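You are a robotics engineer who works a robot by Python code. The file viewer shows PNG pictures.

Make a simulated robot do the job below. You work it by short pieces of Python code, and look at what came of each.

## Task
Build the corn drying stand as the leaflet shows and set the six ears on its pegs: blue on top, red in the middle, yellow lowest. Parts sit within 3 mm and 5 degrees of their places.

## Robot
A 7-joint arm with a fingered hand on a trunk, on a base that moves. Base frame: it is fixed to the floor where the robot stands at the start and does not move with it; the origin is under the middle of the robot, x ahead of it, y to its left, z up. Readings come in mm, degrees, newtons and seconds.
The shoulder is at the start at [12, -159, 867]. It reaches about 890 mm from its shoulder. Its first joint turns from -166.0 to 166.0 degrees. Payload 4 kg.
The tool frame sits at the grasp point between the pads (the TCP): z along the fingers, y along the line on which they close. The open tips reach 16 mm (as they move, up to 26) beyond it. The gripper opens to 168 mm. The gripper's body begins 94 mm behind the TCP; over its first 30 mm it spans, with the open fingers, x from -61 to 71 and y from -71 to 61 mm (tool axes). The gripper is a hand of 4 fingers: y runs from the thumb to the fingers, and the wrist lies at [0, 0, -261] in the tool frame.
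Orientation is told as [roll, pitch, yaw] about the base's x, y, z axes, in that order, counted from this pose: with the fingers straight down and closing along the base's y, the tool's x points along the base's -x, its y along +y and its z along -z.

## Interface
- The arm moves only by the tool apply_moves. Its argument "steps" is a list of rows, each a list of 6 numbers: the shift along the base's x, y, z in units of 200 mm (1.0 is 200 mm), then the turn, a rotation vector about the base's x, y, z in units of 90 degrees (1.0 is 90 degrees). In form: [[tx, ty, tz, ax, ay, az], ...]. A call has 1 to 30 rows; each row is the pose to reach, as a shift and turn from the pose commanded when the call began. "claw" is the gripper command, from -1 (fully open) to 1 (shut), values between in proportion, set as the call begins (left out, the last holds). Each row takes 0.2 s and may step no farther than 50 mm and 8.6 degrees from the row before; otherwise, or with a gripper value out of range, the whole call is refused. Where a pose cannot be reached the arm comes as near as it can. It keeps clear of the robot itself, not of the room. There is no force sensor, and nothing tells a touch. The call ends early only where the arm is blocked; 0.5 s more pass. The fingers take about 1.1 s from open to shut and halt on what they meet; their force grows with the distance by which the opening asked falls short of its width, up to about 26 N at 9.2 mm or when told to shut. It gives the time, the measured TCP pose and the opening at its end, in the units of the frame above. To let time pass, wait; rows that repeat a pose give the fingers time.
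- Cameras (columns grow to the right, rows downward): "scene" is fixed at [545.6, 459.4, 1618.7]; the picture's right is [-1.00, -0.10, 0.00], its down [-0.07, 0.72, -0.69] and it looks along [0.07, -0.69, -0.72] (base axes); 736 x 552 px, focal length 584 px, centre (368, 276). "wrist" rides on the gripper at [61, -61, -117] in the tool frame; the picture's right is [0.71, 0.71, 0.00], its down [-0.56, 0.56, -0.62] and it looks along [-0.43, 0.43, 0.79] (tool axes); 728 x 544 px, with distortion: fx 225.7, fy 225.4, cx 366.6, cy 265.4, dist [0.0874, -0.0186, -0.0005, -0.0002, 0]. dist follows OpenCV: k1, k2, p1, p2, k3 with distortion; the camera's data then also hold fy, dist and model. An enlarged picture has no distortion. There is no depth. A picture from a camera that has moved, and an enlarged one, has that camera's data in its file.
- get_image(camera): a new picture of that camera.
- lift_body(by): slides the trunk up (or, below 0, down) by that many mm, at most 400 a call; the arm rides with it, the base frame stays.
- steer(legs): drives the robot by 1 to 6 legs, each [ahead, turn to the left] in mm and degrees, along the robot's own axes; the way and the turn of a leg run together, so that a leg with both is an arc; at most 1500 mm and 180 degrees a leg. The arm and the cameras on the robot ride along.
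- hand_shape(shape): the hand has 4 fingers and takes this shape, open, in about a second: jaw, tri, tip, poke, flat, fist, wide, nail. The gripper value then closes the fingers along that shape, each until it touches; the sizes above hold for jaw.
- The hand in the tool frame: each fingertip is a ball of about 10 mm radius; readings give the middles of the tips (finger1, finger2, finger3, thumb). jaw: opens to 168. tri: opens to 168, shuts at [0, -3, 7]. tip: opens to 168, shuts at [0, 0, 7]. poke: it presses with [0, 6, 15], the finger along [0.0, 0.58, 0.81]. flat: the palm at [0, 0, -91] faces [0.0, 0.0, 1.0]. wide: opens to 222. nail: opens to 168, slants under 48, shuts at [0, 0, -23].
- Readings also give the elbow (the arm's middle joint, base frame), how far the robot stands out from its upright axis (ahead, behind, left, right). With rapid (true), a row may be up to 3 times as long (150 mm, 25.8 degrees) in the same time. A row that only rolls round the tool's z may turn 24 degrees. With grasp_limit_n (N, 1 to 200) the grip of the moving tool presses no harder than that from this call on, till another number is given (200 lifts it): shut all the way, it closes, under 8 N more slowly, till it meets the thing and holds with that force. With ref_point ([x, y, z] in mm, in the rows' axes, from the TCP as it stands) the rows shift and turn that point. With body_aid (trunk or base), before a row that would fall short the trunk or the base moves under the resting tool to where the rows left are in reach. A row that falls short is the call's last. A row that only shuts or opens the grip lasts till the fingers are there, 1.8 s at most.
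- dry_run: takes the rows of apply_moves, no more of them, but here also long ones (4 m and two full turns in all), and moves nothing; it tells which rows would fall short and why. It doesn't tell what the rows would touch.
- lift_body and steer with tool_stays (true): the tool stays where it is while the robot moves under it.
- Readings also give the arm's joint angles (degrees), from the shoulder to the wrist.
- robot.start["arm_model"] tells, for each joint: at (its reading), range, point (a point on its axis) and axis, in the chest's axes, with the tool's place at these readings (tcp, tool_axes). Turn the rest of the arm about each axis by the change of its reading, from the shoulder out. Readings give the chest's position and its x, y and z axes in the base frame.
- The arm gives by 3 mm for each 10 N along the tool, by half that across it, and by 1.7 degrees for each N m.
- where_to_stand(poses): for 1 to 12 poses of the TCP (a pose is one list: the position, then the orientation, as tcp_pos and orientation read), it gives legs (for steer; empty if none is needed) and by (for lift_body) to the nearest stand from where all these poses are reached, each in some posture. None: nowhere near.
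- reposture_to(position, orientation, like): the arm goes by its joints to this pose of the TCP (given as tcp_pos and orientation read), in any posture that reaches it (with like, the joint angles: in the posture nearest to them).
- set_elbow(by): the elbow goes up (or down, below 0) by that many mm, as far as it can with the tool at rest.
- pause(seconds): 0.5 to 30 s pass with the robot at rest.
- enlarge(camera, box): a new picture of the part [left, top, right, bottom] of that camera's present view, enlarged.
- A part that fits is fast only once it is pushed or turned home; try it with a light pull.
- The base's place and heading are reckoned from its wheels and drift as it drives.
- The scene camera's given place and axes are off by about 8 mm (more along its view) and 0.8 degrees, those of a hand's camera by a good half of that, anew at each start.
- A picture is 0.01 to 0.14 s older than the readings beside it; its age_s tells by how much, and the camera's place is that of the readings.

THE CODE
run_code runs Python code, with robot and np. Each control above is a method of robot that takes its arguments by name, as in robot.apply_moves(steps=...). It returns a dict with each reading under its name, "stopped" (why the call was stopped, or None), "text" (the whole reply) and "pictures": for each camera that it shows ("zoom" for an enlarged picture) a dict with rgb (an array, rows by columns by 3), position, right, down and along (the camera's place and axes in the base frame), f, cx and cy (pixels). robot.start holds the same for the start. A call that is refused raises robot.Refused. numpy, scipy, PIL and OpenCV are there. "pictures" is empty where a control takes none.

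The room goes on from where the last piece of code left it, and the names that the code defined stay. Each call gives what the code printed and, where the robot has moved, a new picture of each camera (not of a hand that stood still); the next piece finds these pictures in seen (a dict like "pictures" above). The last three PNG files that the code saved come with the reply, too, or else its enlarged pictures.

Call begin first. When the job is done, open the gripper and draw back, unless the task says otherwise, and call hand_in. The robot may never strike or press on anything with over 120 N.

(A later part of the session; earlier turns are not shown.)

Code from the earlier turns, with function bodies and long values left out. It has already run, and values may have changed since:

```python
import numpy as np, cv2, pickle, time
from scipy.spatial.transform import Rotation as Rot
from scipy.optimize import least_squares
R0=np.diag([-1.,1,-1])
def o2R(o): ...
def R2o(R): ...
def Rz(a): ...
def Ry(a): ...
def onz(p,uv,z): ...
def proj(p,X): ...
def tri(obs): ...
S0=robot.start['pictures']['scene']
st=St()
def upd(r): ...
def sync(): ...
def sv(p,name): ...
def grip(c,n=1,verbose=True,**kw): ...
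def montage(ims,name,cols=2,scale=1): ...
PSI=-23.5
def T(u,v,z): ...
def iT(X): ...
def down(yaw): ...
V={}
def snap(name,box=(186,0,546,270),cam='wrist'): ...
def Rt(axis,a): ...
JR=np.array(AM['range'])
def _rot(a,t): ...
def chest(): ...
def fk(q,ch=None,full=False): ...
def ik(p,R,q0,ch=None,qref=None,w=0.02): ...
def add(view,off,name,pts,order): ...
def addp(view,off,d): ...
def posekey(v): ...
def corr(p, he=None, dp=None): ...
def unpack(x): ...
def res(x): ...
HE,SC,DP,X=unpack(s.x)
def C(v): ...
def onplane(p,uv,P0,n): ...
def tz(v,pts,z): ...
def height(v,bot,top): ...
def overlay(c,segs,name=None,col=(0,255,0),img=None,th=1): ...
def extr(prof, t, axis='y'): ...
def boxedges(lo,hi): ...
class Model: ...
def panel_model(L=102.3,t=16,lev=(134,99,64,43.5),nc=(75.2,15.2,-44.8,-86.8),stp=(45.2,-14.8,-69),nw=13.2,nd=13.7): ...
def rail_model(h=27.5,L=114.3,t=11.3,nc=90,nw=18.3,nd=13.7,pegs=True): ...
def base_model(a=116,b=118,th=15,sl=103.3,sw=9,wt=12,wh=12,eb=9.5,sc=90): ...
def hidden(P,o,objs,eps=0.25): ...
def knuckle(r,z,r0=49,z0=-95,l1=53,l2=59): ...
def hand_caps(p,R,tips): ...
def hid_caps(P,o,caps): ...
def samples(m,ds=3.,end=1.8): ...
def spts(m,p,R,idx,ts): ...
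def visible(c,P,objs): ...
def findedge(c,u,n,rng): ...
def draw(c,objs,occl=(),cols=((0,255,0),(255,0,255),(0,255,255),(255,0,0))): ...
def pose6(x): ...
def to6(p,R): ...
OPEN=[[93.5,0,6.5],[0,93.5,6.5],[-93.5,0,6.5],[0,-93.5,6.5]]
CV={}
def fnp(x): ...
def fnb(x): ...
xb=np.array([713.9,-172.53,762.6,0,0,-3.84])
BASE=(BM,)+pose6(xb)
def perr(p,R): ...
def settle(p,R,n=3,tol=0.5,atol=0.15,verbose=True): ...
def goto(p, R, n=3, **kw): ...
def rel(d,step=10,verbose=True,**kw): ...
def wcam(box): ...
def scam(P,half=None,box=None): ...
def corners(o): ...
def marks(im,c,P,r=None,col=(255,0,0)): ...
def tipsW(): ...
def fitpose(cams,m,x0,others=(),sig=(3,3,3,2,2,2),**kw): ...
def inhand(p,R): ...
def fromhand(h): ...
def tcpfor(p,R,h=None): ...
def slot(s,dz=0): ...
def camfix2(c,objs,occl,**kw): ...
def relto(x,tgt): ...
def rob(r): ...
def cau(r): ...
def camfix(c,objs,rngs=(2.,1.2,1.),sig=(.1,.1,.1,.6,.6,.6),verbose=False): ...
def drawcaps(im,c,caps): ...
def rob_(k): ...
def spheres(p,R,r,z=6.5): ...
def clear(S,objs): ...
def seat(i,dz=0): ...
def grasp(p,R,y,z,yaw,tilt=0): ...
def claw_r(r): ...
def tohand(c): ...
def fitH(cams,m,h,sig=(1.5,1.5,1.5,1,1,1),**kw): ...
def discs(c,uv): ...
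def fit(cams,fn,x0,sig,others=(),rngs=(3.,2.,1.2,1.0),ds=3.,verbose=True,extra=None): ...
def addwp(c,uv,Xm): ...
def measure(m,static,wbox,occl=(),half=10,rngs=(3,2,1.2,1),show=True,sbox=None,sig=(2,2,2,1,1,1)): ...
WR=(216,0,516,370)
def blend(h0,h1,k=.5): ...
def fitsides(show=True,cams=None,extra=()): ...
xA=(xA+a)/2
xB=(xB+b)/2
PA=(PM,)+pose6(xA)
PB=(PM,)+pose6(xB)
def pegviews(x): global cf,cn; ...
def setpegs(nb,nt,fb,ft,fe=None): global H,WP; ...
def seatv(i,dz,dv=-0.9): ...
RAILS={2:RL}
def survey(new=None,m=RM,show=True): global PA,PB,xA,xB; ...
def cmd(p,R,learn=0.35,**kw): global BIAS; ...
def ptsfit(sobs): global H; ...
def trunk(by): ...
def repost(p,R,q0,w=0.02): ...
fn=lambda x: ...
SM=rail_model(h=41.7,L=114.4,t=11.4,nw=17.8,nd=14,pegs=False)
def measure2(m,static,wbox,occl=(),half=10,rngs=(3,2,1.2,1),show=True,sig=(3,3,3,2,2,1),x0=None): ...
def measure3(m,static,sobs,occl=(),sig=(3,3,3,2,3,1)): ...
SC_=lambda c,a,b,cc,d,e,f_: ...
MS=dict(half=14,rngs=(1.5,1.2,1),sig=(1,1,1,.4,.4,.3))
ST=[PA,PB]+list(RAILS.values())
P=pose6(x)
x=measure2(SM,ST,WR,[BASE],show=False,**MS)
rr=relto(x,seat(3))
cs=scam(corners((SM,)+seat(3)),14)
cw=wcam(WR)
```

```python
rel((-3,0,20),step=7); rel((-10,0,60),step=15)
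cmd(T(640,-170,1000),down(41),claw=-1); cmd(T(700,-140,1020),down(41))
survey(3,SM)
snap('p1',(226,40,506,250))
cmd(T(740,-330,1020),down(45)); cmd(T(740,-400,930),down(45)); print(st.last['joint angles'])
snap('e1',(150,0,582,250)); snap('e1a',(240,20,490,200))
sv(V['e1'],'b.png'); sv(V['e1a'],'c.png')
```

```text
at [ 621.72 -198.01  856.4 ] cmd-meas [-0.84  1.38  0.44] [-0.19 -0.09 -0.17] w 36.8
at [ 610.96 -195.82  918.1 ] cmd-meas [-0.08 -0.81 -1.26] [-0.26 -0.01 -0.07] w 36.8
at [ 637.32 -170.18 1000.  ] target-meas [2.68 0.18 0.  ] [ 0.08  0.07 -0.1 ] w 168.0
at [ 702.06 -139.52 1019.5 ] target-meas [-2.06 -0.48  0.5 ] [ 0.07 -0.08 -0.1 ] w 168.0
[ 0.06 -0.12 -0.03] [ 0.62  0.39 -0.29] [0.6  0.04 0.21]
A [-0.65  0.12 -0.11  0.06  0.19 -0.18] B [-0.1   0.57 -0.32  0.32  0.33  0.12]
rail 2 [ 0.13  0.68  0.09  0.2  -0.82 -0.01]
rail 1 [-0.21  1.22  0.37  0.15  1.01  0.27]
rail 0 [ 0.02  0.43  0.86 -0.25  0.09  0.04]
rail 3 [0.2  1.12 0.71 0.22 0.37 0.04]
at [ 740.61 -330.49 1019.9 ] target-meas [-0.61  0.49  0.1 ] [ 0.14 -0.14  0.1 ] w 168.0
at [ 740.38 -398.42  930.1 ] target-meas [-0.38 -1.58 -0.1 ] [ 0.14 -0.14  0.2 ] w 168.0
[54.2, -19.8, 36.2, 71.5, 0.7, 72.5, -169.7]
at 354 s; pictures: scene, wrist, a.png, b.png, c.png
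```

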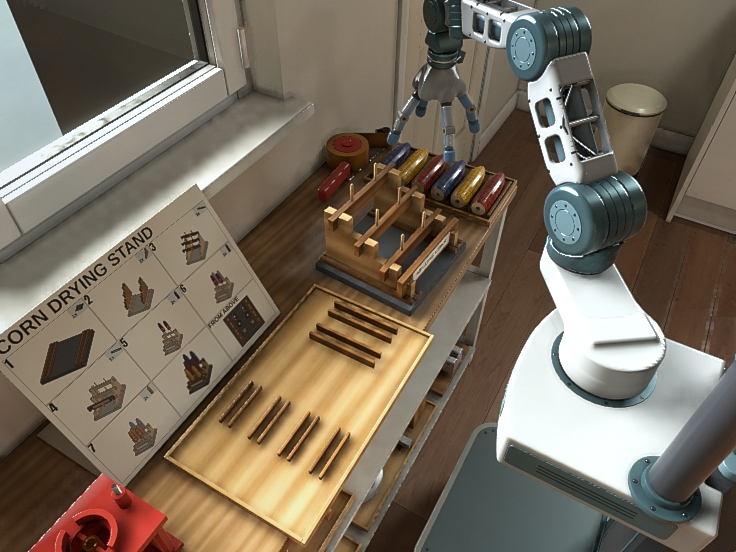

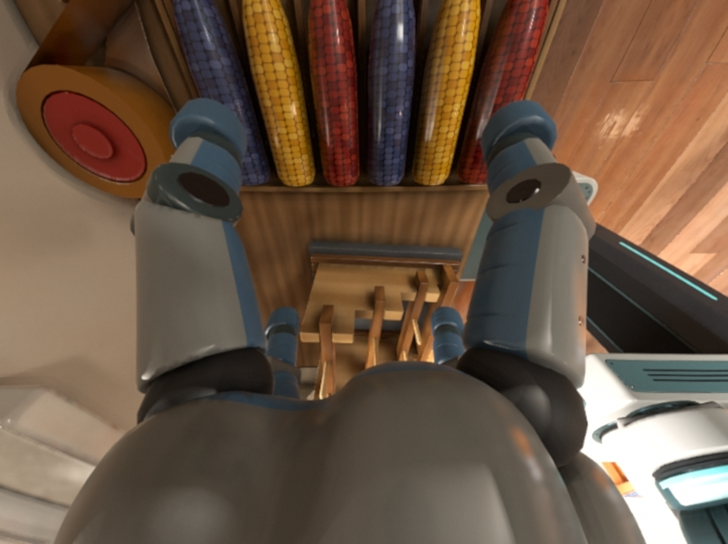

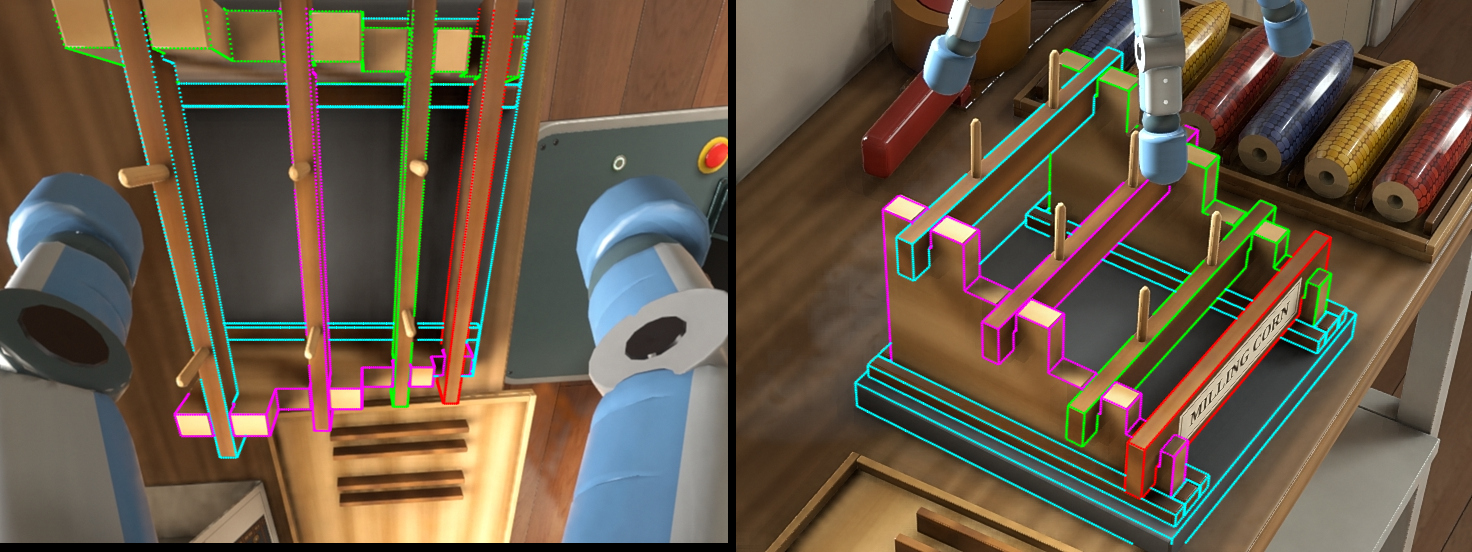

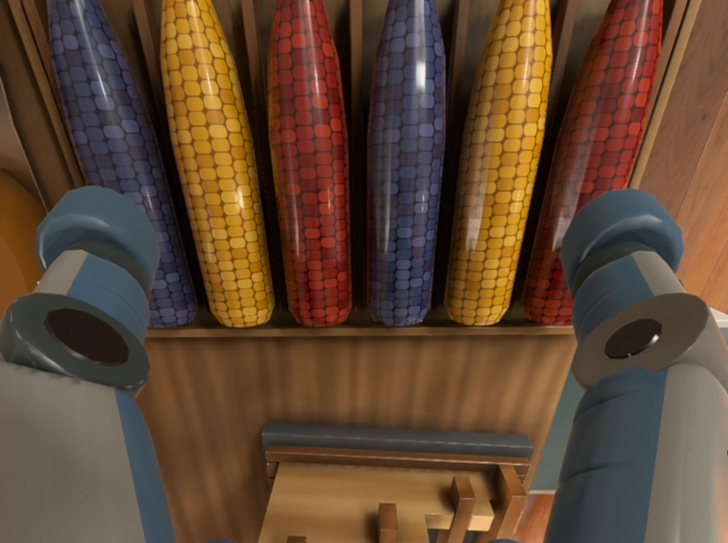

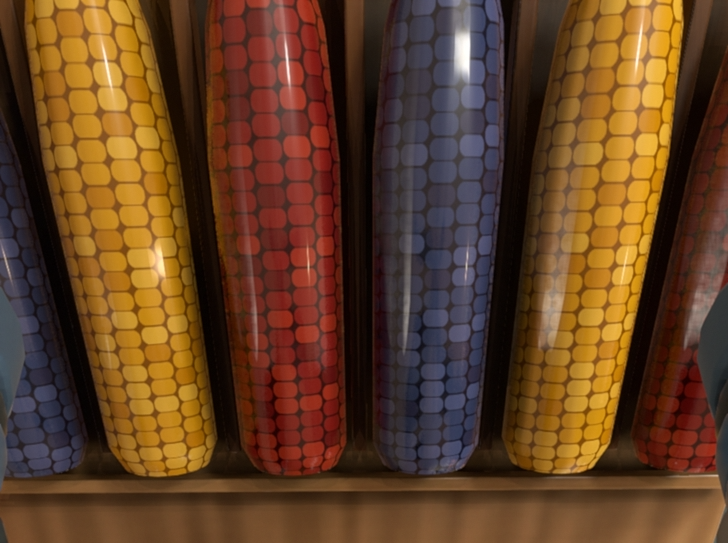

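```python
cmd(T(740,-400,960),down(0)); cmd(T(760,-470,940),down(-45)); print(st.last['joint angles'])
snap('e2',(206,0,526,240)); snap('e2l',(226,130,506,340))
# orthographic top view at the ears' axis height
def ortho(c,u0,u1,v0,v1,z,s=3):
    uu,vv=np.meshgrid(np.arange(u0,u1,1/s),np.arange(v0,v1,1/s))
    P=np.c_[uu.ravel(),vv.ravel(),np.full(uu.size,z)]@Rz(PSI).T
    q=proj(c,P).astype(np.float32)-.5
    return cv2.remap(c['rgb'],q[:,0].reshape(uu.shape),q[:,1].reshape(uu.shape),cv2.INTER_LINEAR)
sv(V['e2'],'a.png')
sv(ortho(corr(V['e2'],HE),570,900,-570,-380,769.5,4),'b.png')
print(iT(corr(V['e2'],HE)['position']))
```

```text
at [ 739.96 -399.47  961.3 ] target-meas [ 0.04 -0.53 -1.3 ] [ 0.1  0.1 -0.2] w 168.0
at [ 758.84 -470.21  938.1 ] target-meas [1.16 0.21 1.9 ] [-0.    0.14 -0.  ] w 168.0
[43.4, -0.4, 54.5, 37.8, 1.2, 87.6, -89.1]
[ 671.25 -469.51 1055.91]
at 359 s; pictures: scene, wrist, a.png, b.png
```

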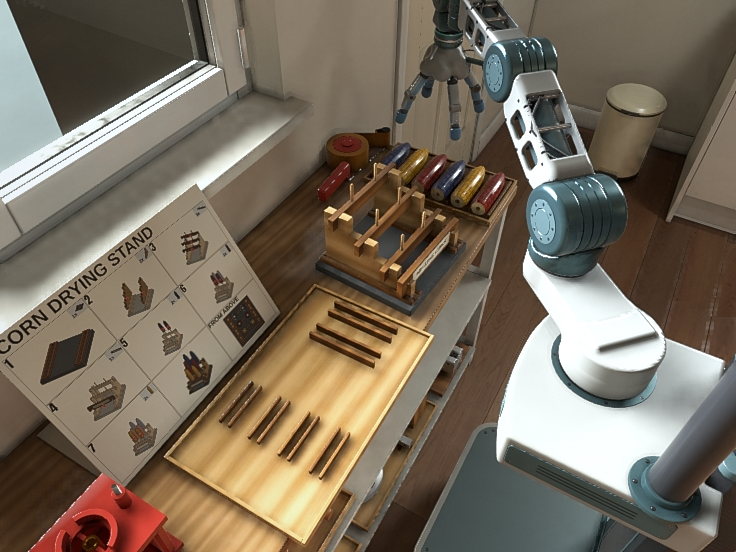

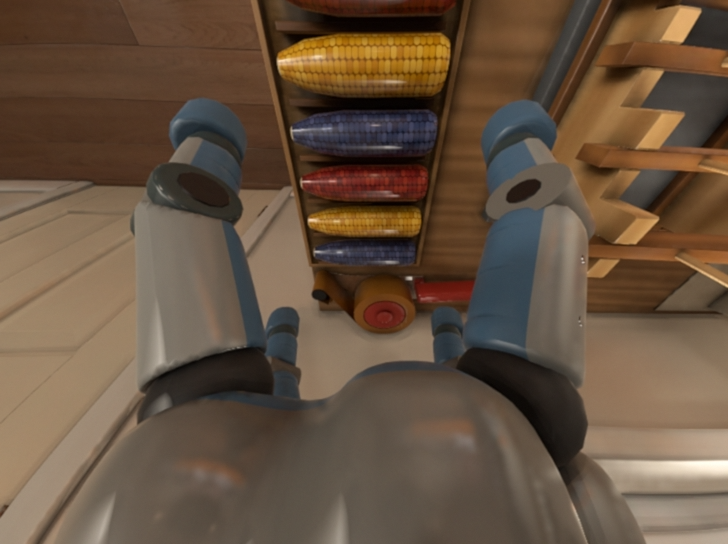

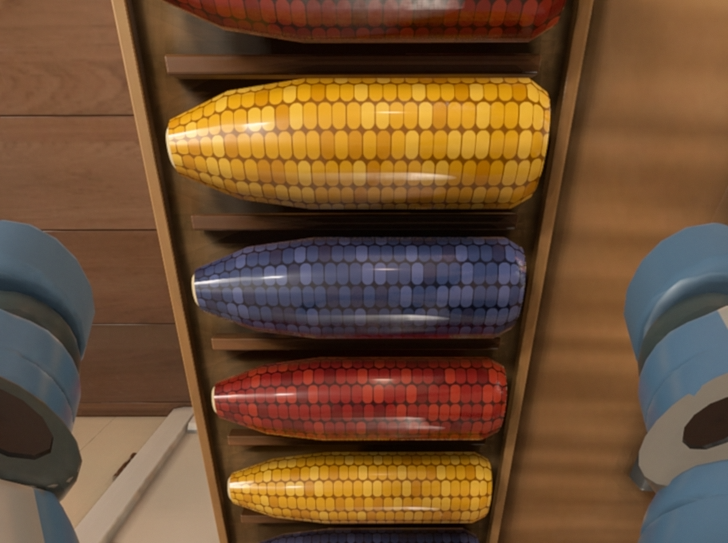

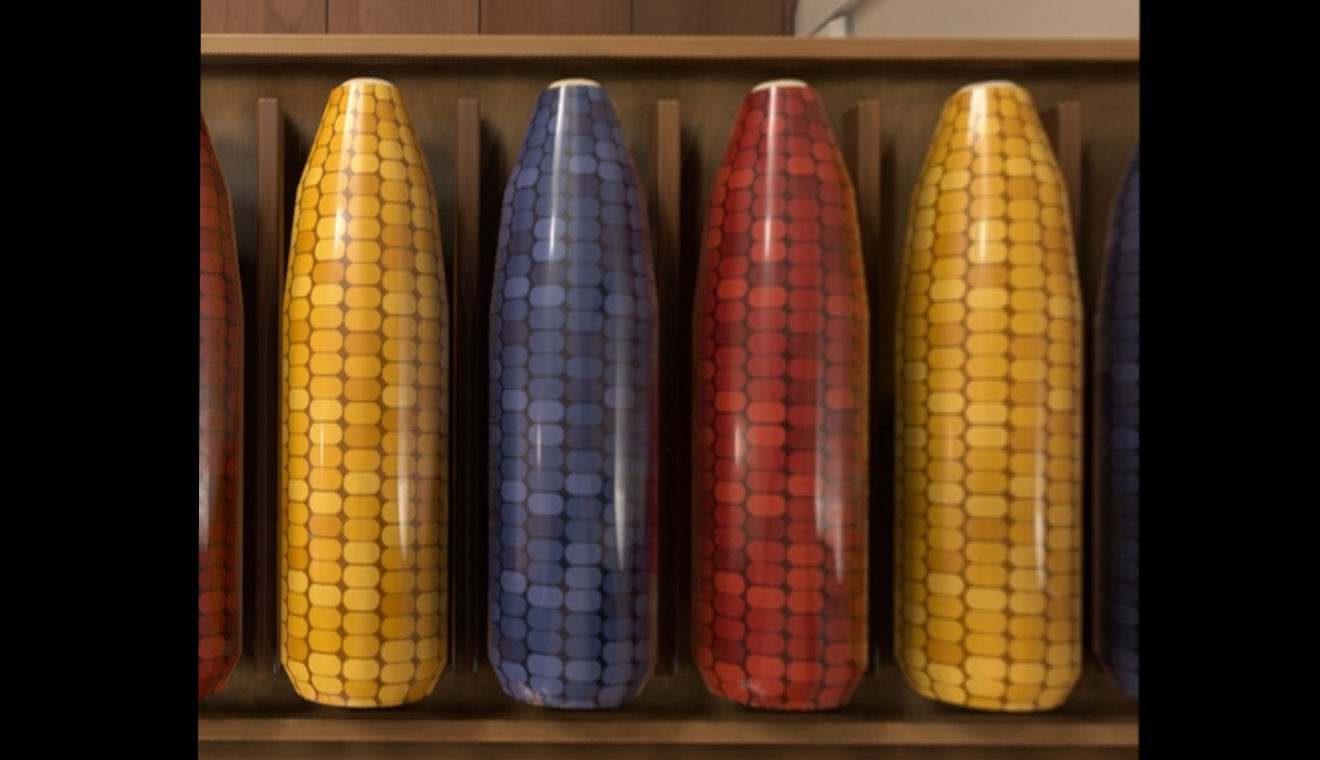

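```python
pickle.dump(dict(V=V,HE=HE,SC=SC,xb=xb,xA=xA,xB=xB,RAILS={k:to6(*o[1:]) for k,o in RAILS.items()}),open('state.pkl','wb'))
def peg(i,s,dz=0):
    m,p,R=RAILS[i]; return p+R@[0,s*42,28]+[0,0,dz]
def Rplace(az=0):  # hand level, pointing at the stand's back, camera on top
    return Rz(PSI-3.9+az)@Ry(-90)@Rz(135)@R0
print(iT(Rplace()[:,2]),iT(Rplace()@[61,-61,0]))
def iks(p,R,ch,n=14,seed=0):
    rng=np.random.default_rng(seed); out=[]
    for k in range(n):
        q0=rng.uniform(JR[:,0]*.8+JR[:,1]*.2,JR[:,0]*.2+JR[:,1]*.8); q0[2]=rng.uniform(-30,50); q0[3]=rng.uniform(60,130)
        mid=JR.mean(1); hw=(JR[:,1]-JR[:,0])/2
        def f(q):
            a,B=fk(q,ch); return np.r_[a-p,Rot.from_matrix(B@R.T).as_rotvec(degrees=True)*4,1.0*((q-mid)/hw)**3]
        s=least_squares(f,q0,bounds=(JR[:,0],JR[:,1]),max_nfev=60)
        if np.linalg.norm(s.fun[:6])<1 and not any(np.abs(s.x-o).max()<8 for o in out): out.append(s.x)
    return sorted(out,key=lambda q:-np.min(np.minimum(q-JR[:,0],JR[:,1]-q)))
for (su,sv_) in [(150,-300),(150,-400)]:
    print('stand',su,sv_)
    for nm,p,R,cz in [('E6',T(870,-458,777),down(45),1000),('E1',T(610,-458,777),down(45),1000),('blue',peg(0,1,63),Rplace(),850),('yel',peg(2,-1,63),Rplace(),850),('yel',peg(2,-1,63),Rplace(),750)]:
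        for q in iks(p,R,(T(su,sv_,cz),Rz(PSI)),8)[:3]: print('  ',nm,cz,q.round())
```

```text
[ 1.   -0.07 -0.  ] [ 0.   -0.   86.27]
stand 150 -300
   E6 1000 [  36.  -30.   61.   48.   -0.   71. -141.]
   E6 1000 [ -0.  11.  82.   8.  59.  90. 155.]
   E1 1000 [  76.  -77.   24.  113.   -0.   43. -134.]
   E1 1000 [  57.  -54.   16.  126.   -0.   38. -138.]
   E1 1000 [-89. 120.  82.   8.  65.  90. 128.]
   blue 850 [-90.  85.   8. 119.  12. -37. 142.]
   blue 850 [-74.  65.  -0. 130.  17. -38. 146.]
   yel 850 [-114.  129.    9.  137.  -19.  -54.  119.]
   yel 750 [-103.  122.  -12.  135.  -17.  -32.  126.]
stand 150 -400
   E6 1000 [  32.  -35.   58.   54.   -0.   68. -132.]
   E6 1000 [-19.  24.  82.   8.  62.  90. 157.]
   E1 1000 [  67.  -83.   22.  117.   -0.   41. -119.]
   E1 1000 [ -38.   68.   16.  126.   -0.   38. -166.]
   E1 1000 [-110.  127.   82.    8.   71.   90.  137.]
   blue 850 [-101.   76.   20.  104.   34.  -29.  153.]
   blue 850 [  53. -124.   54.   49.   75.   -3.  147.]
   yel 850 [-125.  101.   18.  128.   42.  -47.  169.]
   yel 750 [-112.   93.   -6.  130.   27.  -31.  150.]
at 359 s; pictures: none, as the robot has not moved
```

```python
c0=corr(S0,SC); ch=chest()
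for z in (-170,-200,-230):
    X=onz(c0,[(662,485),(613,380)],ch[0][2]+z); print(z,(X-ch[0])@ch[1])
def P6(p,R): return list(map(float,np.r_[p,R2o(R)]))
poses=[P6(T(870,-458,777),down(45)),P6(T(610,-458,777),down(45)),P6(peg(0,1,110),Rplace()),P6(peg(0,-1,63),Rplace()),P6(peg(2,-1,63),Rplace()),P6(peg(2,1,63),Rplace())]
r=robot.where_to_stand(poses=poses); print(r['text'])
for (su,sv_) in [(130,-300),(130,-240)]:
    print('stand',su,sv_)
    for nm,p,R,cz in [('E6',T(870,-458,777),down(45),1000),('blue-',peg(0,-1,90),Rplace(),850),('blue+',peg(0,1,90),Rplace(),850),('yel-',peg(2,-1,63),Rplace(),760),('yel+',peg(2,1,63),Rplace(),760)]:
        for q in iks(p,R,(T(su,sv_,cz),Rz(PSI)),14,1)[:4]: print('  ',nm,cz,q.round())
```

```text
-170 [[ -55.66  156.98 -170.  ]
 [  40.34   21.78 -170.  ]]
-200 [[ -62.77  136.99 -200.  ]
 [  37.12   -3.69 -200.  ]]
-230 [[ -69.88  116.99 -230.  ]
 [  33.9   -29.17 -230.  ]]
legs: [[0.0, -90.0], [300.0, 0.0], [0.0, 105.0]]
by: 0.0
stand 130 -300
   E6 1000 [  26.  -17.   65.   41.   -0.   74. -144.]
   E6 1000 [  9.   0.  82.   8.  44.  90. 172.]
   blue- 850 [-75.  90.   1. 122. -13. -32. 128.]
   blue- 850 [-67.  82.  -4. 127. -13. -33. 128.]
   blue- 850 [-53.  63. -13. 136.  -8. -33. 131.]
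   blue- 850 [-47.  54. -16. 139.  -4. -33. 133.]
   blue+ 850 [-85.  79.   6. 115.  11. -31. 141.]
   blue+ 850 [-77.  70.   2. 121.  13. -32. 142.]
   blue+ 850 [-67.  56.  -3. 127.  18. -32. 145.]
   yel- 760 [-100.  118.   -8.  134.  -18.  -34.  125.]
   yel+ 760 [-108.   96.   -3.  128.   19.  -34.  146.]
stand 130 -240
   E6 1000 [  21.   -4.   71.   28.   -0.   80. -152.]
   blue- 850 [-65.  96.   0. 124. -31. -30. 118.]
   blue- 850 [-55.  86.  -6. 130. -32. -30. 118.]
   blue- 850 [  57. -105.    8.  118.   57.  -21.  164.]
   blue- 850 [ 46. -96.   2. 126.  59. -21. 167.]
   blue+ 850 [-77.  86.   2. 120.  -6. -32. 132.]
   blue+ 850 [-60.  64.  -8. 131.  -1. -33. 134.]
   blue+ 850 [-49.  47. -14. 137.   6. -33. 138.]
   blue+ 850 [-44.  38. -16. 139.  12. -32. 141.]
   yel- 760 [-90. 131.  -6. 134. -44. -29. 110.]
   yel+ 760 [-101.  110.   -7.  133.   -6.  -35.  131.]
at 359 s; pictures: scene, wrist
```

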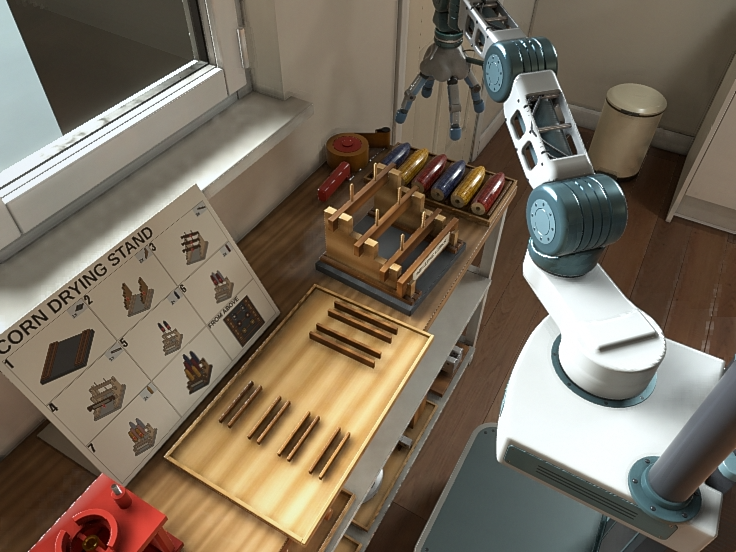

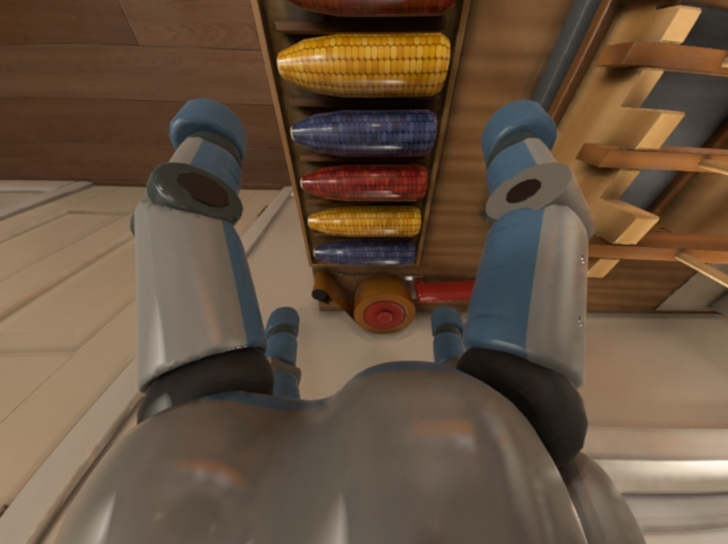

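```python
cmd(T(600,-400,1060),down(-45)); cmd(T(520,-150,1100),down(-45)); print(st.last['joint angles'],st.last['stands out'])
r=upd(robot.steer(legs=[[-95,0],[0,-90],[300,0],[0,90]])); print(r['text']); sync(); BIAS=np.zeros(3)
print(iT(np.array(r['chest position'])),iT(st.p))
```

```text
at [ 599.78 -400.34 1058.8 ] target-meas [0.22 0.34 1.2 ] [-0.    0.14 -0.1 ] w 168.0
!! t: 363.8
tcp_pos: [414.9, -363.2, 1096.3]
orientation: [0.0, -0.1, -68.4]
gripper_width: 168.0
shape: jaw
fingertips: [[93.3, -0.7, 7.1], [0.5, 94.3, 7.3], [-93.8, 0.0, 6.9], [0.2, -92.7, 8.2]]
joint angles: [35.1, -6.4, -37.0, 119.4, -0.7, 97.5, -73.0]
elbow: [244.8, -139.5, 1280.5]
out of reach, approached as far as the arm can: row 10 (row 10: the arm would meet the robot's body; short by 10.0 mm and 0.0 degrees)
joints allow a turn about the tool's z of: [280.0, 0.0]
trunk travel left (down, up): [-536.0, 54.0]
robot x, y, heading: [182.0, -78.4, -23.6]
stands out: [409.0, 256.0, 267.0, 267.0]
chest position: [179.5, -78.8, 1052.7]
chest axes: [[0.9177, -0.3972, -0.0003], [0.3972, 0.9177, 0.0001], [0.0002, -0.0002, 1.0]]
Traceback (most recent call last):
  File "code78", line 1, in <module>
    cmd(T(600,-400,1060),down(-45)); cmd(T(520,-150,1100),down(-45)); print(st.last['joint angles'],st.last['stands out'])
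                                     ~~~^^^^^^^^^^^^^^^^^^^^^^^^^^^^
  File "code50", line 3, in cmd
    kw.setdefault('verbose',False); r=go(np.array(p)+BIAS,R,**kw)
                                      ~~^^^^^^^^^^^^^^^^^^^^^^^^^
  File "code14", line 8, in go
    return move(p,R,**kw)
RuntimeError: move fell short
at 364 s; pictures: scene, wrist
```

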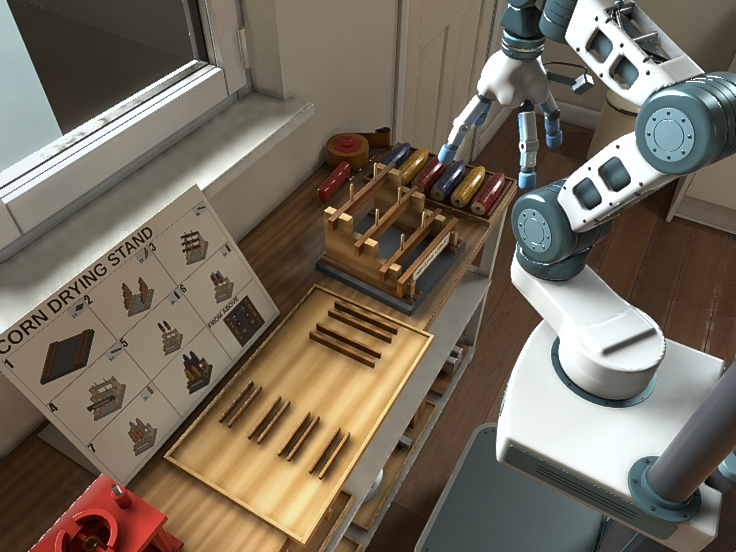

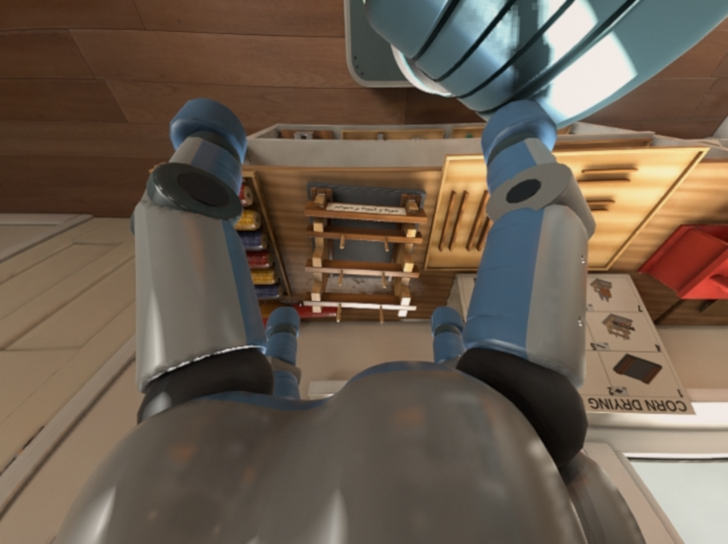

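```python
sync(); BIAS=np.zeros(3)
cmd(T(570,-210,1110),down(-45)); print(st.last['joint angles'],st.last['stands out'])
r=upd(robot.steer(legs=[[-95,0],[0,-90],[300,0],[0,90]])); print(r['text']); sync(); BIAS=np.zeros(3)
print(iT(np.array(r['chest position'])),iT(st.p))
```

```text
at [ 570.04 -209.8  1112.1 ] target-meas [-0.04 -0.2  -2.1 ] [-0.07  0.07 -0.1 ] w 168.0
[37.3, -6.1, -23.0, 107.3, -0.3, 95.8, -75.9] [454.0, 256.0, 267.0, 291.0]
t: 375.7
tcp_pos: [223.6, -666.6, 1110.3]
orientation: [-0.1, 0.0, -69.8]
gripper_width: 168.0
shape: jaw
fingertips: [[93.3, -0.7, 7.1], [0.5, 94.3, 7.3], [-93.8, 0.0, 6.9], [0.2, -92.7, 8.2]]
joint angles: [37.3, -6.1, -23.0, 107.3, -0.2, 95.7, -76.0]
elbow: [65.6, -431.3, 1308.9]
trunk travel left (down, up): [-536.0, 54.0]
robot x, y, heading: [-26.6, -318.5, -25.0]
stands out: [455.0, 259.0, 267.0, 292.0]
chest position: [-27.9, -318.2, 1051.8]
chest axes: [[0.9076, -0.4198, 0.0002], [0.4198, 0.9076, 0.0], [-0.0002, 0.0, 1.0]]
[ 101.3  -302.93 1051.8 ] [ 470.86 -522.15 1110.3 ]
at 376 s; pictures: scene, wrist
```

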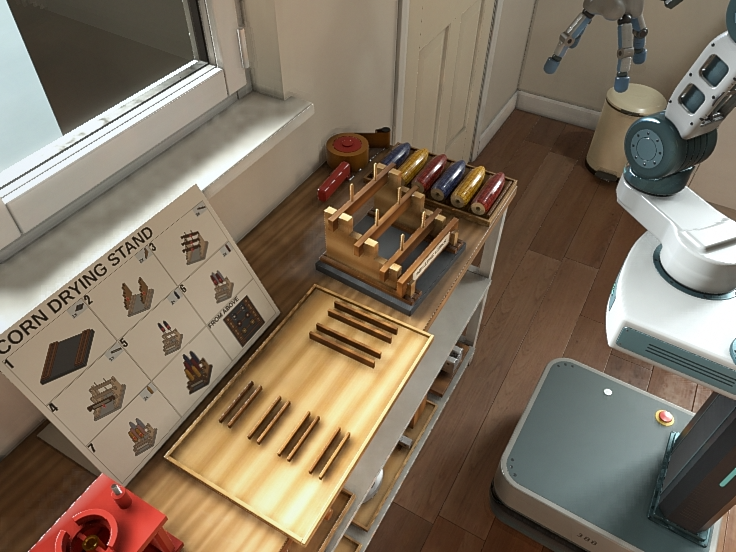

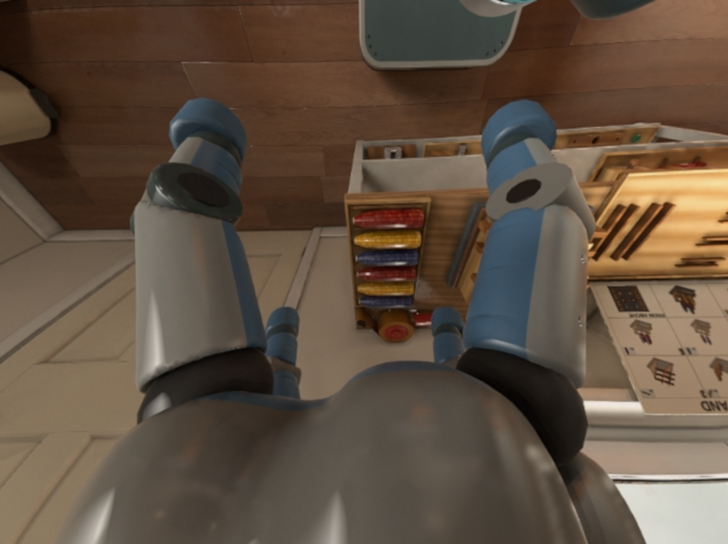

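```python
st.WR=np.eye(3); st.Wt=np.zeros(3)   # world = WR@odometry + Wt
def upd(r):
    if 'tcp_pos' in r:
        st.last=r; st.p=st.WR@np.array(r['tcp_pos'],float)+st.Wt; st.R=st.WR@o2R(r['orientation'])
    return r
def torows(poses,p0,Ra):
    return [list(map(float,np.r_[st.WR.T@(p-p0)/200,st.WR.T@Rot.from_matrix(R@Ra.T).as_rotvec(degrees=True)/90])) for p,R in poses]
def chest(): return st.WR@np.array(st.last['chest position'],float)+st.Wt,st.WR@np.array(st.last['chest axes'],float).T
def zoom(cam,box,name=None):
    r=robot.enlarge(camera=cam,box=[int(b) for b in box])
    p=r['pictures']['zoom']; p['cam']=cam; p['tcp']=(st.p.copy(),st.R.copy())
    if cam=='wrist':
        p['position']=st.WR@p['position']+st.Wt
        for k in ('right','down','along'): p[k]=st.WR@p[k]
    if name: sv(p,name)
    return p
def repost(p,R,q0,w=0.02,solve=True):
    qq,e=ik(np.array(p),R,q0,w=w) if solve else (q0,0); print('ik',np.round(qq),round(e,2))
    r=upd(robot.reposture_to(position=list(map(float,st.WR.T@(p-st.Wt))),orientation=list(map(float,R2o(st.WR.T@R))),like=list(map(float,qq)))); st.cp,st.cR=np.array(p,float),R
    print('at',iT(st.p),r['joint angles'],iT(st.cp-st.p),r['stopped']); return r
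cmd(T(600,-380,1050),down(-45)); cmd(T(690,-175,1020),down(-49)); print(st.last['joint angles'])
RG1=wcam((186,0,546,300)); ALL=[PA,PB,BASE]+list(RAILS.values())
sv(draw(RG1,ALL),'a.png')
PEGS=[(i,s) for i in (0,1,2) for s in (-1,1)]
print(proj(RG1,[peg(i,s,40) for i,s in PEGS]))
```

```text
at [ 598.76 -380.18 1050.7 ] target-meas [ 1.24  0.18 -0.7 ] [-0.14 -0.14  0.1 ] w 168.0
at [ 690.13 -172.52 1019.7 ] target-meas [-0.13 -2.48  0.3 ] [-0.07  0.08 -0.  ] w 168.0
[-7.9, -10.7, 12.4, 88.6, -0.3, 79.0, -23.5]
[[296.2  515.55]
 [430.9  514.94]
 [294.64 402.61]
 [433.76 402.27]
 [290.72 280.6 ]
 [434.85 281.02]]
at 380 s; pictures: scene, wrist, a.png
```

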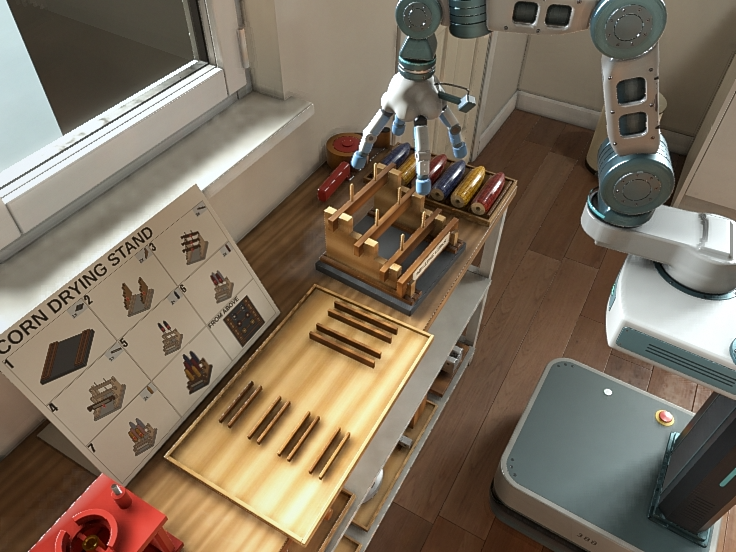

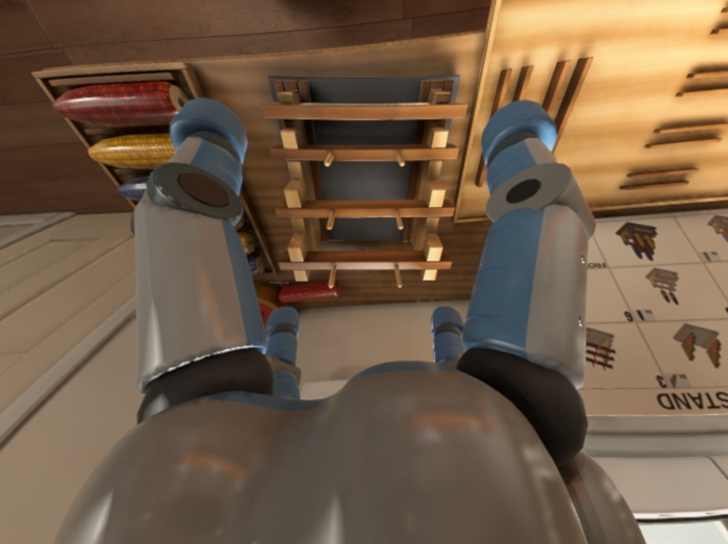

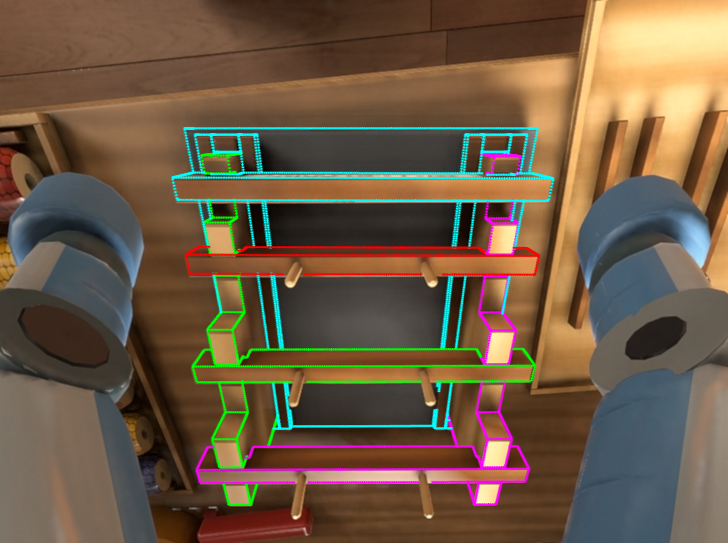

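```python
FX=[]
c,d=camfix(RG1,ALL,sig=(.1,.1,.5,4,4,1),rngs=(3,2,1.2,1)); print(iT(d[:3]),iT(d[3:])); FX.append((RG1['position'],d))
PZ1=corr(wcam((300,140,432,295)),None,d)
cmd(T(730,-135,1030),down(41)); print(st.last['joint angles'])
RG2=wcam((186,0,546,300)); c,d=camfix(RG2,ALL,sig=(.1,.1,.5,4,4,1),rngs=(3,2,1.2,1)); print(iT(d[:3]),iT(d[3:])); FX.append((RG2['position'],d))
PZ2=corr(wcam((250,80,470,250)),None,d)
cmd(T(660,-330,1050),down(0))
cs=scam(np.r_[corners(PA),corners(PB)],14); cs2,dsn=camfix(cs,ALL,sig=(.003,.003,.003,1,1,1)); print(iT(dsn[3:]))
PZ3=corr(scam([peg(i,s,z) for i,s in PEGS for z in (0,40)],4),None,dsn)
for c,n in ((PZ1,'a'),(PZ2,'b'),(PZ3,'c')):
    print(proj(c,[peg(i,s,40) for i,s in PEGS]).round(1).tolist()); sv(marks(c['rgb'].copy(),c,[peg(i,s,40) for i,s in PEGS]),n+'.png')
```

```text
[ 0.   -0.02 -0.15] [-0.96  0.54 -0.1 ]
at [ 731.85 -135.3  1031.  ] target-meas [-1.85  0.3  -1.  ] [-0.07  0.08  0.1 ] w 168.0
[-1.0, -22.6, 26.2, 66.9, -2.5, 86.8, -106.1]
[-0.01 -0.03 -0.29] [-1.06  1.13 -0.62]
at [ 659.   -329.89 1048.7 ] target-meas [ 1.   -0.11  1.3 ] [-0.1  0.1  0.2] w 168.0
[0.58 0.03 0.27]
[[239.4, 512.7], [487.6, 511.1], [236.1, 304.7], [492.4, 303.5], [228.3, 80.1], [493.9, 80.1]]
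[[99.9, 39.3], [167.5, 394.1], [367.5, 35.2], [372.8, 351.2], [572.2, 27.3], [538.0, 313.6]]
[[298.7, 27.4], [159.0, 149.8], [440.1, 171.7], [307.7, 299.1], [585.3, 313.9], [458.6, 446.5]]
at 387 s; pictures: scene, wrist, a.png, b.png, c.png
```

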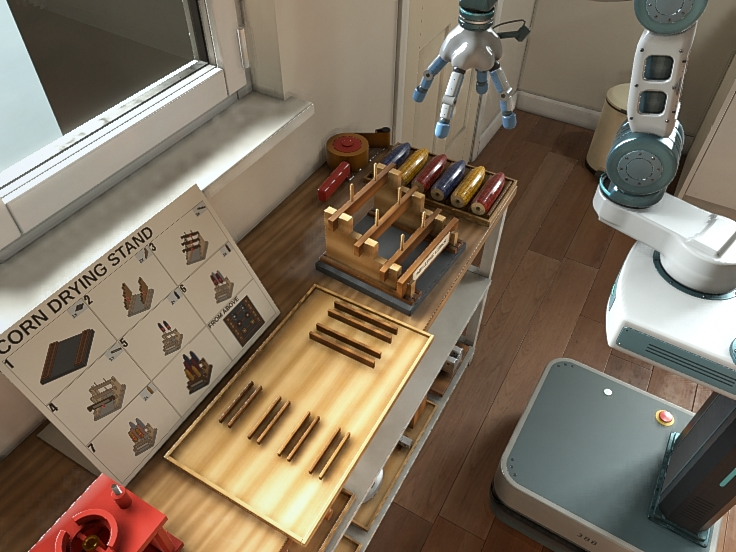

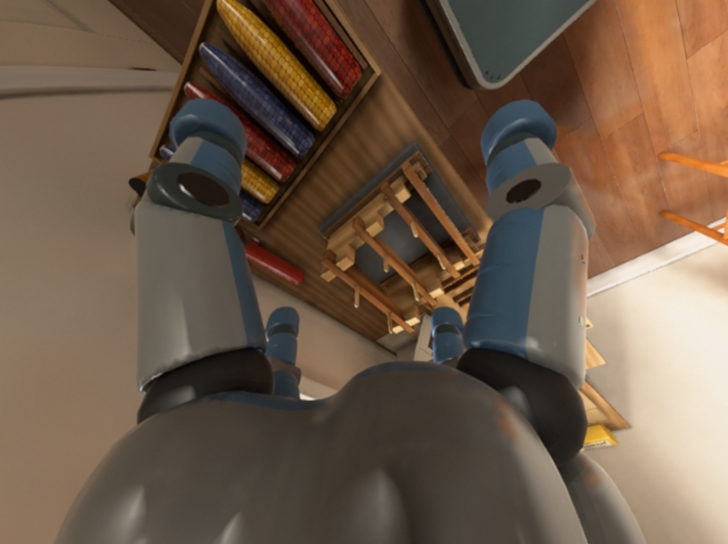

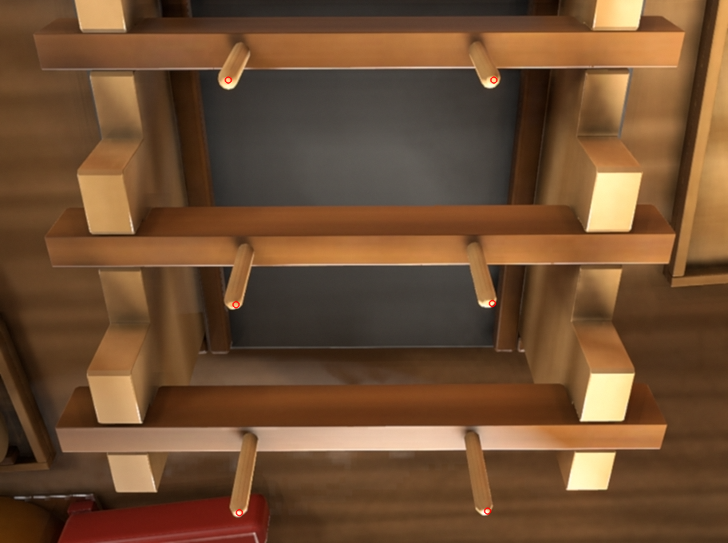

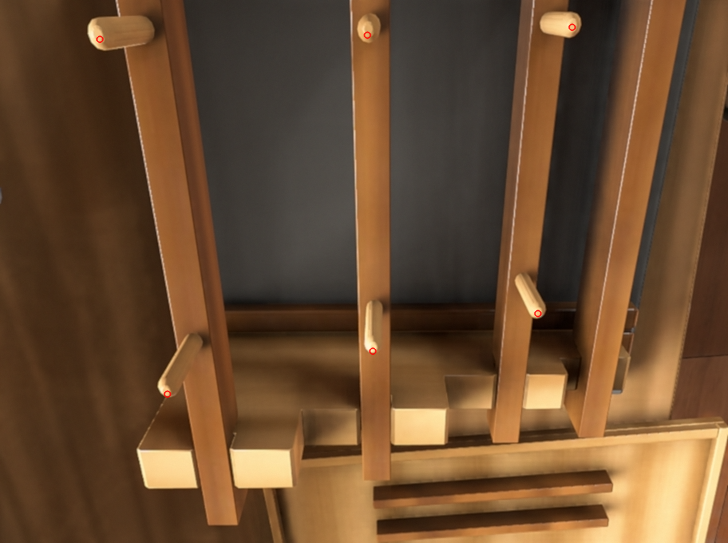

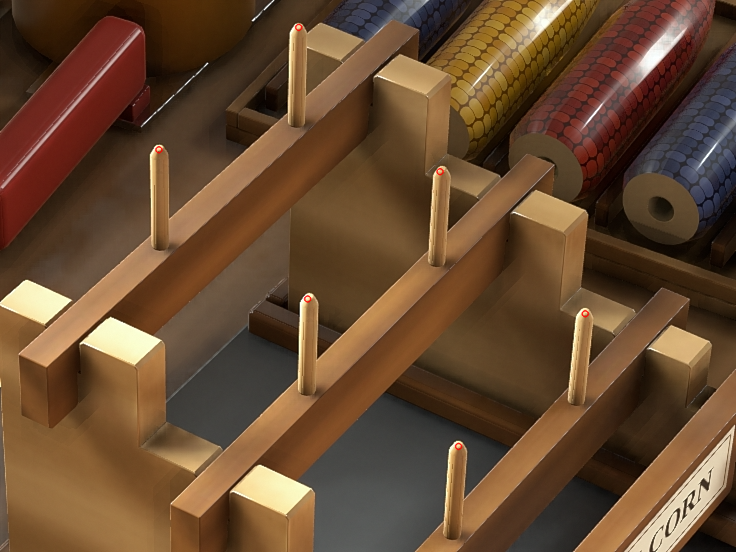

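```python
cl=[[(240,512),(485,510),(234,304),(488,302),(227,83),(491,81)],[(97,35),(166,390),(368,30),(372,348),(574,25),(539,312)],[(299,27),(160,148),(442,169),(309,296),(585,312),(458,444)]]
TIP={}
for k,key in enumerate(PEGS):
    X,e=tri([(c,cl[j][k]) for j,c in enumerate((PZ1,PZ2,PZ3))]); TIP[key]=X; print(key,iT(X),iT(X-peg(*key,40)),np.round(e,2))
o=np.mean([f[0] for f in FX],0); Rw=Rz(-0.22); tw=o+T(-1.0,0.85,-0.3)-Rw@o
st.WR,st.Wt=Rw,tw; st.cp=Rw@st.cp+tw; st.cR=Rw@st.cR; upd(st.last)
lib5=r'''
EPROF=np.array([(0,17.5),(10,21),(100,21),(128,17.3),(154.5,8)],float)
def ear_samples(c,p,a,prof=None,ds=4.,rings=True):
    prof=EPROF if prof is None else prof
    o=c['position']; w=o-p; s0=w@a; e1=w-a*s0; D=np.linalg.norm(e1); e1=e1/D; e2=np.cross(a,e1); P=[];Tn=[];ok=[]
    for (sa,ra),(sb,rb) in zip(prof[:-1],prof[1:]):
        m=(rb-ra)/(sb-sa); n=max(1,int(round(NSEG(sa,sb,ds))))
        for t in (np.arange(n)+.5)/n:
            s=sa+(sb-sa)*t; r=ra+(rb-ra)*t; cs=(r+m*(s0-s))/D; v=abs(cs)<.95; cs=np.clip(cs,-1,1)
            for sg in (-1,1):
                e=e1*cs+e2*sg*np.sqrt(1-cs*cs); P.append(p+a*s+e*r); Tn.append((a+e*m)/np.hypot(1,m)); ok.append(v)
    if rings:
        for s,r,m,face in ((0,prof[0,1],(prof[1,1]-prof[0,1])/(prof[1,0]-prof[0,0]),s0<0),(prof[-1,0],prof[-1,1],(prof[-1,1]-prof[-2,1])/(prof[-1,0]-prof[-2,0]),s0>prof[-1,0]),(0,5.,None,s0<-.3*D)):
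            for th in np.arange(0,360,15 if r>10 else 30):
                cs,sn=np.cos(np.radians(th)),np.sin(np.radians(th)); e=e1*cs+e2*sn
                P.append(p+a*s+e*r); Tn.append(-e1*sn+e2*cs); ok.append(face or (m is not None and D*cs-r-m*(s0-s)>0))
    return np.array(P),np.array(Tn),np.array(ok)
def NSEG(sa,sb,ds): return {0:2}.get(sa,22 if sa<20 else 6)
def ear_caps(p,a): return [(p+a*18,p+a*100,21.5),(p+a*100,p+a*128,18.),(p+a*128,p+a*146,11.)]
def ear_vis(c,P,objs,ears):
    ok=visible(c,P,objs)
    for p,a in ears: ok&=~hid_caps(P,c['position'],ear_caps(p,a))
    return ok
def perp(a):
    b=np.cross(a,[0,0,1.] if abs(a[2])<.9 else [1.,0,0]); b/=np.linalg.norm(b); return b,np.cross(a,b)
def fitear(cams,p0,a0,sig=(2,2,2,2,2),objs=(),ears=(),rngs=(3,2,1.2,1),freeprof=False,verbose=True,extra=None,pivot=65):
    b1,b2=perp(a0); x=np.zeros(5+(7 if freeprof else 0)); sig=np.r_[sig,[1,1,1,1,4,4,2] if freeprof else []]
    def fn(x):
        a=a0+np.radians(x[3])*b1+np.radians(x[4])*b2; a=a/np.linalg.norm(a); pr=EPROF.copy()
        if freeprof: pr[:,1]+=x[[5,6,6,7,8]]; pr[2:,0]+=x[9:12]
        return p0+a0*pivot+b1*x[0]+b2*x[1]+a0*x[2]-a*pivot,a,pr
    for it,rg in enumerate(rngs):
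        p,a,pr=fn(x); M=[]
        for c in cams:
            P,D,v=ear_samples(c,p,a,pr); ok=np.where(v&ear_vis(c,P,c.get('objs',objs),c.get('ears',ears)))[0]
            if len(ok)<3: M.append(None); continue
            u=proj(c,P[ok]); t=proj(c,P[ok]+D[ok])-u; ln=np.linalg.norm(t,axis=1); n=np.c_[-t[:,1],t[:,0]]/ln[:,None]
            ppm=c['f']/((P[ok]-c['position'])@c['along']); off,g,k=findedge(c,u,n,max(2,round(rg*np.median(ppm)))); k&=ln>.25*ppm
            M.append((ok[k],(u+n*off[:,None])[k],n[k],(np.minimum(g/8,1)/ppm)[k]) if k.sum()>2 else None)
        def parts(x):
            p,a,pr=fn(x)
            return [np.zeros(0) if m is None else ((proj(c,ear_samples(c,p,a,pr)[0][m[0]])-m[1])*m[2]).sum(1)*m[3]/.4 for c,m in zip(cams,M)]
        f=rob if it<len(rngs)-1 else cau
        x=least_squares(lambda x:np.concatenate([f(r)*np.sqrt(min(1,30/max(len(r),1))) for r in parts(x)]+[x/sig]+([extra(*fn(x)[:2])] if extra else [])),x,max_nfev=12).x
    if verbose: print('earfit',x,[(len(r),round(float(np.median(np.abs(r))*.4),2)) for r in parts(x) if len(r)])
    return fn(x) if freeprof else fn(x)[:2]
def drawear(c,E,objs=(),ears=(),im=None,col=(0,255,0)):
    im=c['rgb'].copy() if im is None else im
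    for j,(p,a) in enumerate(E):
        P,_,v=ear_samples(c,p,a); ok=v&ear_vis(c,P,c.get('objs',objs),list(c.get('ears',ears))+[e for i,e in enumerate(E) if i!=j])
        if ok.any():
            for u in proj(c,P[ok])-.5: cv2.circle(im,(int(u[0]*16),int(u[1]*16)),22,col,-1,cv2.LINE_AA,4)
    return im
'''
open('lib5.py','w').write(lib5); exec(lib5)
EAR={i:(T(609.6+51.7*(i-1),-395.5,769.3),T(0.006,-1,0)) for i in range(1,7)}
ce=[corr(V[k],HE) for k in ('e1a','e2','e2l')]+[CV['s3'],CV['a1l']]
for c in ce[:3]: c['caps']=hand_caps(*c['tcp'],OPEN)
for i in (2,3,4):
    p,a,pr=fitear(ce,*EAR[i],ears=[EAR[j] for j in EAR if j!=i],freeprof=True); print(iT(p),iT(a),pr.ravel())
```

```text
(0, -1) [ 785.78 -219.29  937.26] [ 0.35 -0.46 -0.45] [0.58 0.4  0.27]
(0, 1) [ 791.46 -136.07  937.03] [ 0.13 -1.04 -0.31] [0.37 0.15 0.28]
(1, -1) [ 725.77 -215.14  902.44] [-0.3  -0.87  0.46] [0.39 0.23 0.21]
(1, 1) [ 731.59 -131.74  902.23] [-0.02 -1.3   0.02] [0.59 0.27 0.37]
(2, -1) [ 665.78 -211.17  867.44] [ 0.19 -0.37  0.81] [0.45 0.54 0.3 ]
(2, 1) [ 671.63 -127.75  867.42] [ 0.12 -0.74  0.49] [0.24 0.38 0.46]
earfit [-0.14  1.93  1.74  0.09  0.87 -0.63  0.03 -0.06  0.82 -2.41  0.39 -1.11] [(71, 0.12), (85, 0.65), (112, 0.21), (113, 0.31)]
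[ 661.55 -397.24  768.36] [ 0.   -1.   -0.02] [  0.    16.87  10.    21.03  97.59  21.03 128.39  17.24 153.39   8.82]
earfit [-0.18  1.56  1.59  0.06  0.77 -0.63 -0.26 -0.11  0.06 -2.52 -1.65 -2.85] [(73, 0.36), (88, 0.17), (45, 0.1), (113, 0.17), (108, 0.55)]
[ 713.26 -397.09  768.61] [ 0.   -1.   -0.01] [  0.    16.87  10.    20.74  97.48  20.74 126.35  17.19 151.65   8.06]
earfit [-0.68  1.97  1.26 -0.18  1.28 -0.62 -0.21 -0.57  0.29  1.5  -0.42 -2.46] [(69, 0.53), (88, 0.33), (88, 0.38), (111, 0.17), (113, 0.48)]
[ 765.18 -396.78  768.78] [ 0.01 -1.   -0.02] [  0.    16.88  10.    20.79 101.5   20.79 127.58  16.73 152.04   8.29]
at 387 s; pictures: none, as the robot has not moved
```

```python
EPROF=np.array([(0,16.9),(10,20.9),(99,20.9),(127.5,17.1),(152.3,8.3)],float)
for i in EAR: EAR[i]=fitear(ce,*EAR[i],ears=[EAR[j] for j in EAR if j!=i],verbose=False,sig=(2,2,2,1,.5)); print(i,iT(EAR[i][0]),iT(EAR[i][1])*57.3)
cmd(T(700,-400,1000),down(45),claw=claw_r(44.5)); cmd(T(872,-440,900),down(45)); print(st.last['joint angles'],st.last['fingertips'])
cw=wcam((120,0,520,300)); cs=scam(None,box=(315,105,435,205))
montage([drawear(c,[EAR[5],EAR[6]]) for c in (cw,cs)],'a.png')
sv(ortho(cw,800,1060,-580,-380,765,3),'b.png'); print(iT(cw['position']))
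```

```text
1 [ 609.68 -398.23  767.73] [ -0.   -57.3   -0.27]
2 [ 661.59 -397.37  768.18] [  0.1 -57.3  -0.5]
3 [ 713.24 -396.95  768.5 ] [  0.32 -57.29  -1.05]
4 [ 765.22 -396.71  768.6 ] [  0.56 -57.28  -1.21]
5 [ 817.29 -396.46  768.58] [  0.39 -57.29  -0.91]
6 [ 868.96 -396.31  768.97] [  0.05 -57.3   -0.45]
at [ 700.7  -399.37 1001.6 ] target-meas [-0.7  -0.63 -1.6 ] [-0.   -0.28  0.02] w 68.6
would fall short: row 1 (row 1: the arm can't take that pose from this posture; short by 22.0 mm and 0.0 degrees; no clear posture reaches the last pose from here; it does with the base 100.0 mm ahead and 0.0 to the left; it does with the tool turned by [-14.0, -6.0, 0.0] degrees about the base axes; with body_aid the robot looks for a place from which the rows are in reach)
fingertips at the last pose, as now bent (base frame): [[585.0, -769.0, 893.0], [610.0, -711.0, 893.0], [667.0, -736.0, 893.0], [642.0, -793.0, 893.0]]
Traceback (most recent call last):
  File "code83", line 3, in <module>
    cmd(T(700,-400,1000),down(45),claw=claw_r(44.5)); cmd(T(872,-440,900),down(45)); print(st.last['joint angles'],st.last['fingertips'])
                                                      ~~~^^^^^^^^^^^^^^^^^^^^^^^^^^
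  File "code50", line 3, in cmd
    kw.setdefault('verbose',False); r=go(np.array(p)+BIAS,R,**kw)
                                      ~~^^^^^^^^^^^^^^^^^^^^^^^^^
  File "code14", line 7, in go
    print(r['text']); raise RuntimeError('not reachable')
                      ^^^^^^^^^^^^^^^^^^^^^^^^^^^^^^^^^^^
RuntimeError: not reachable
at 389 s; pictures: scene, wrist
```

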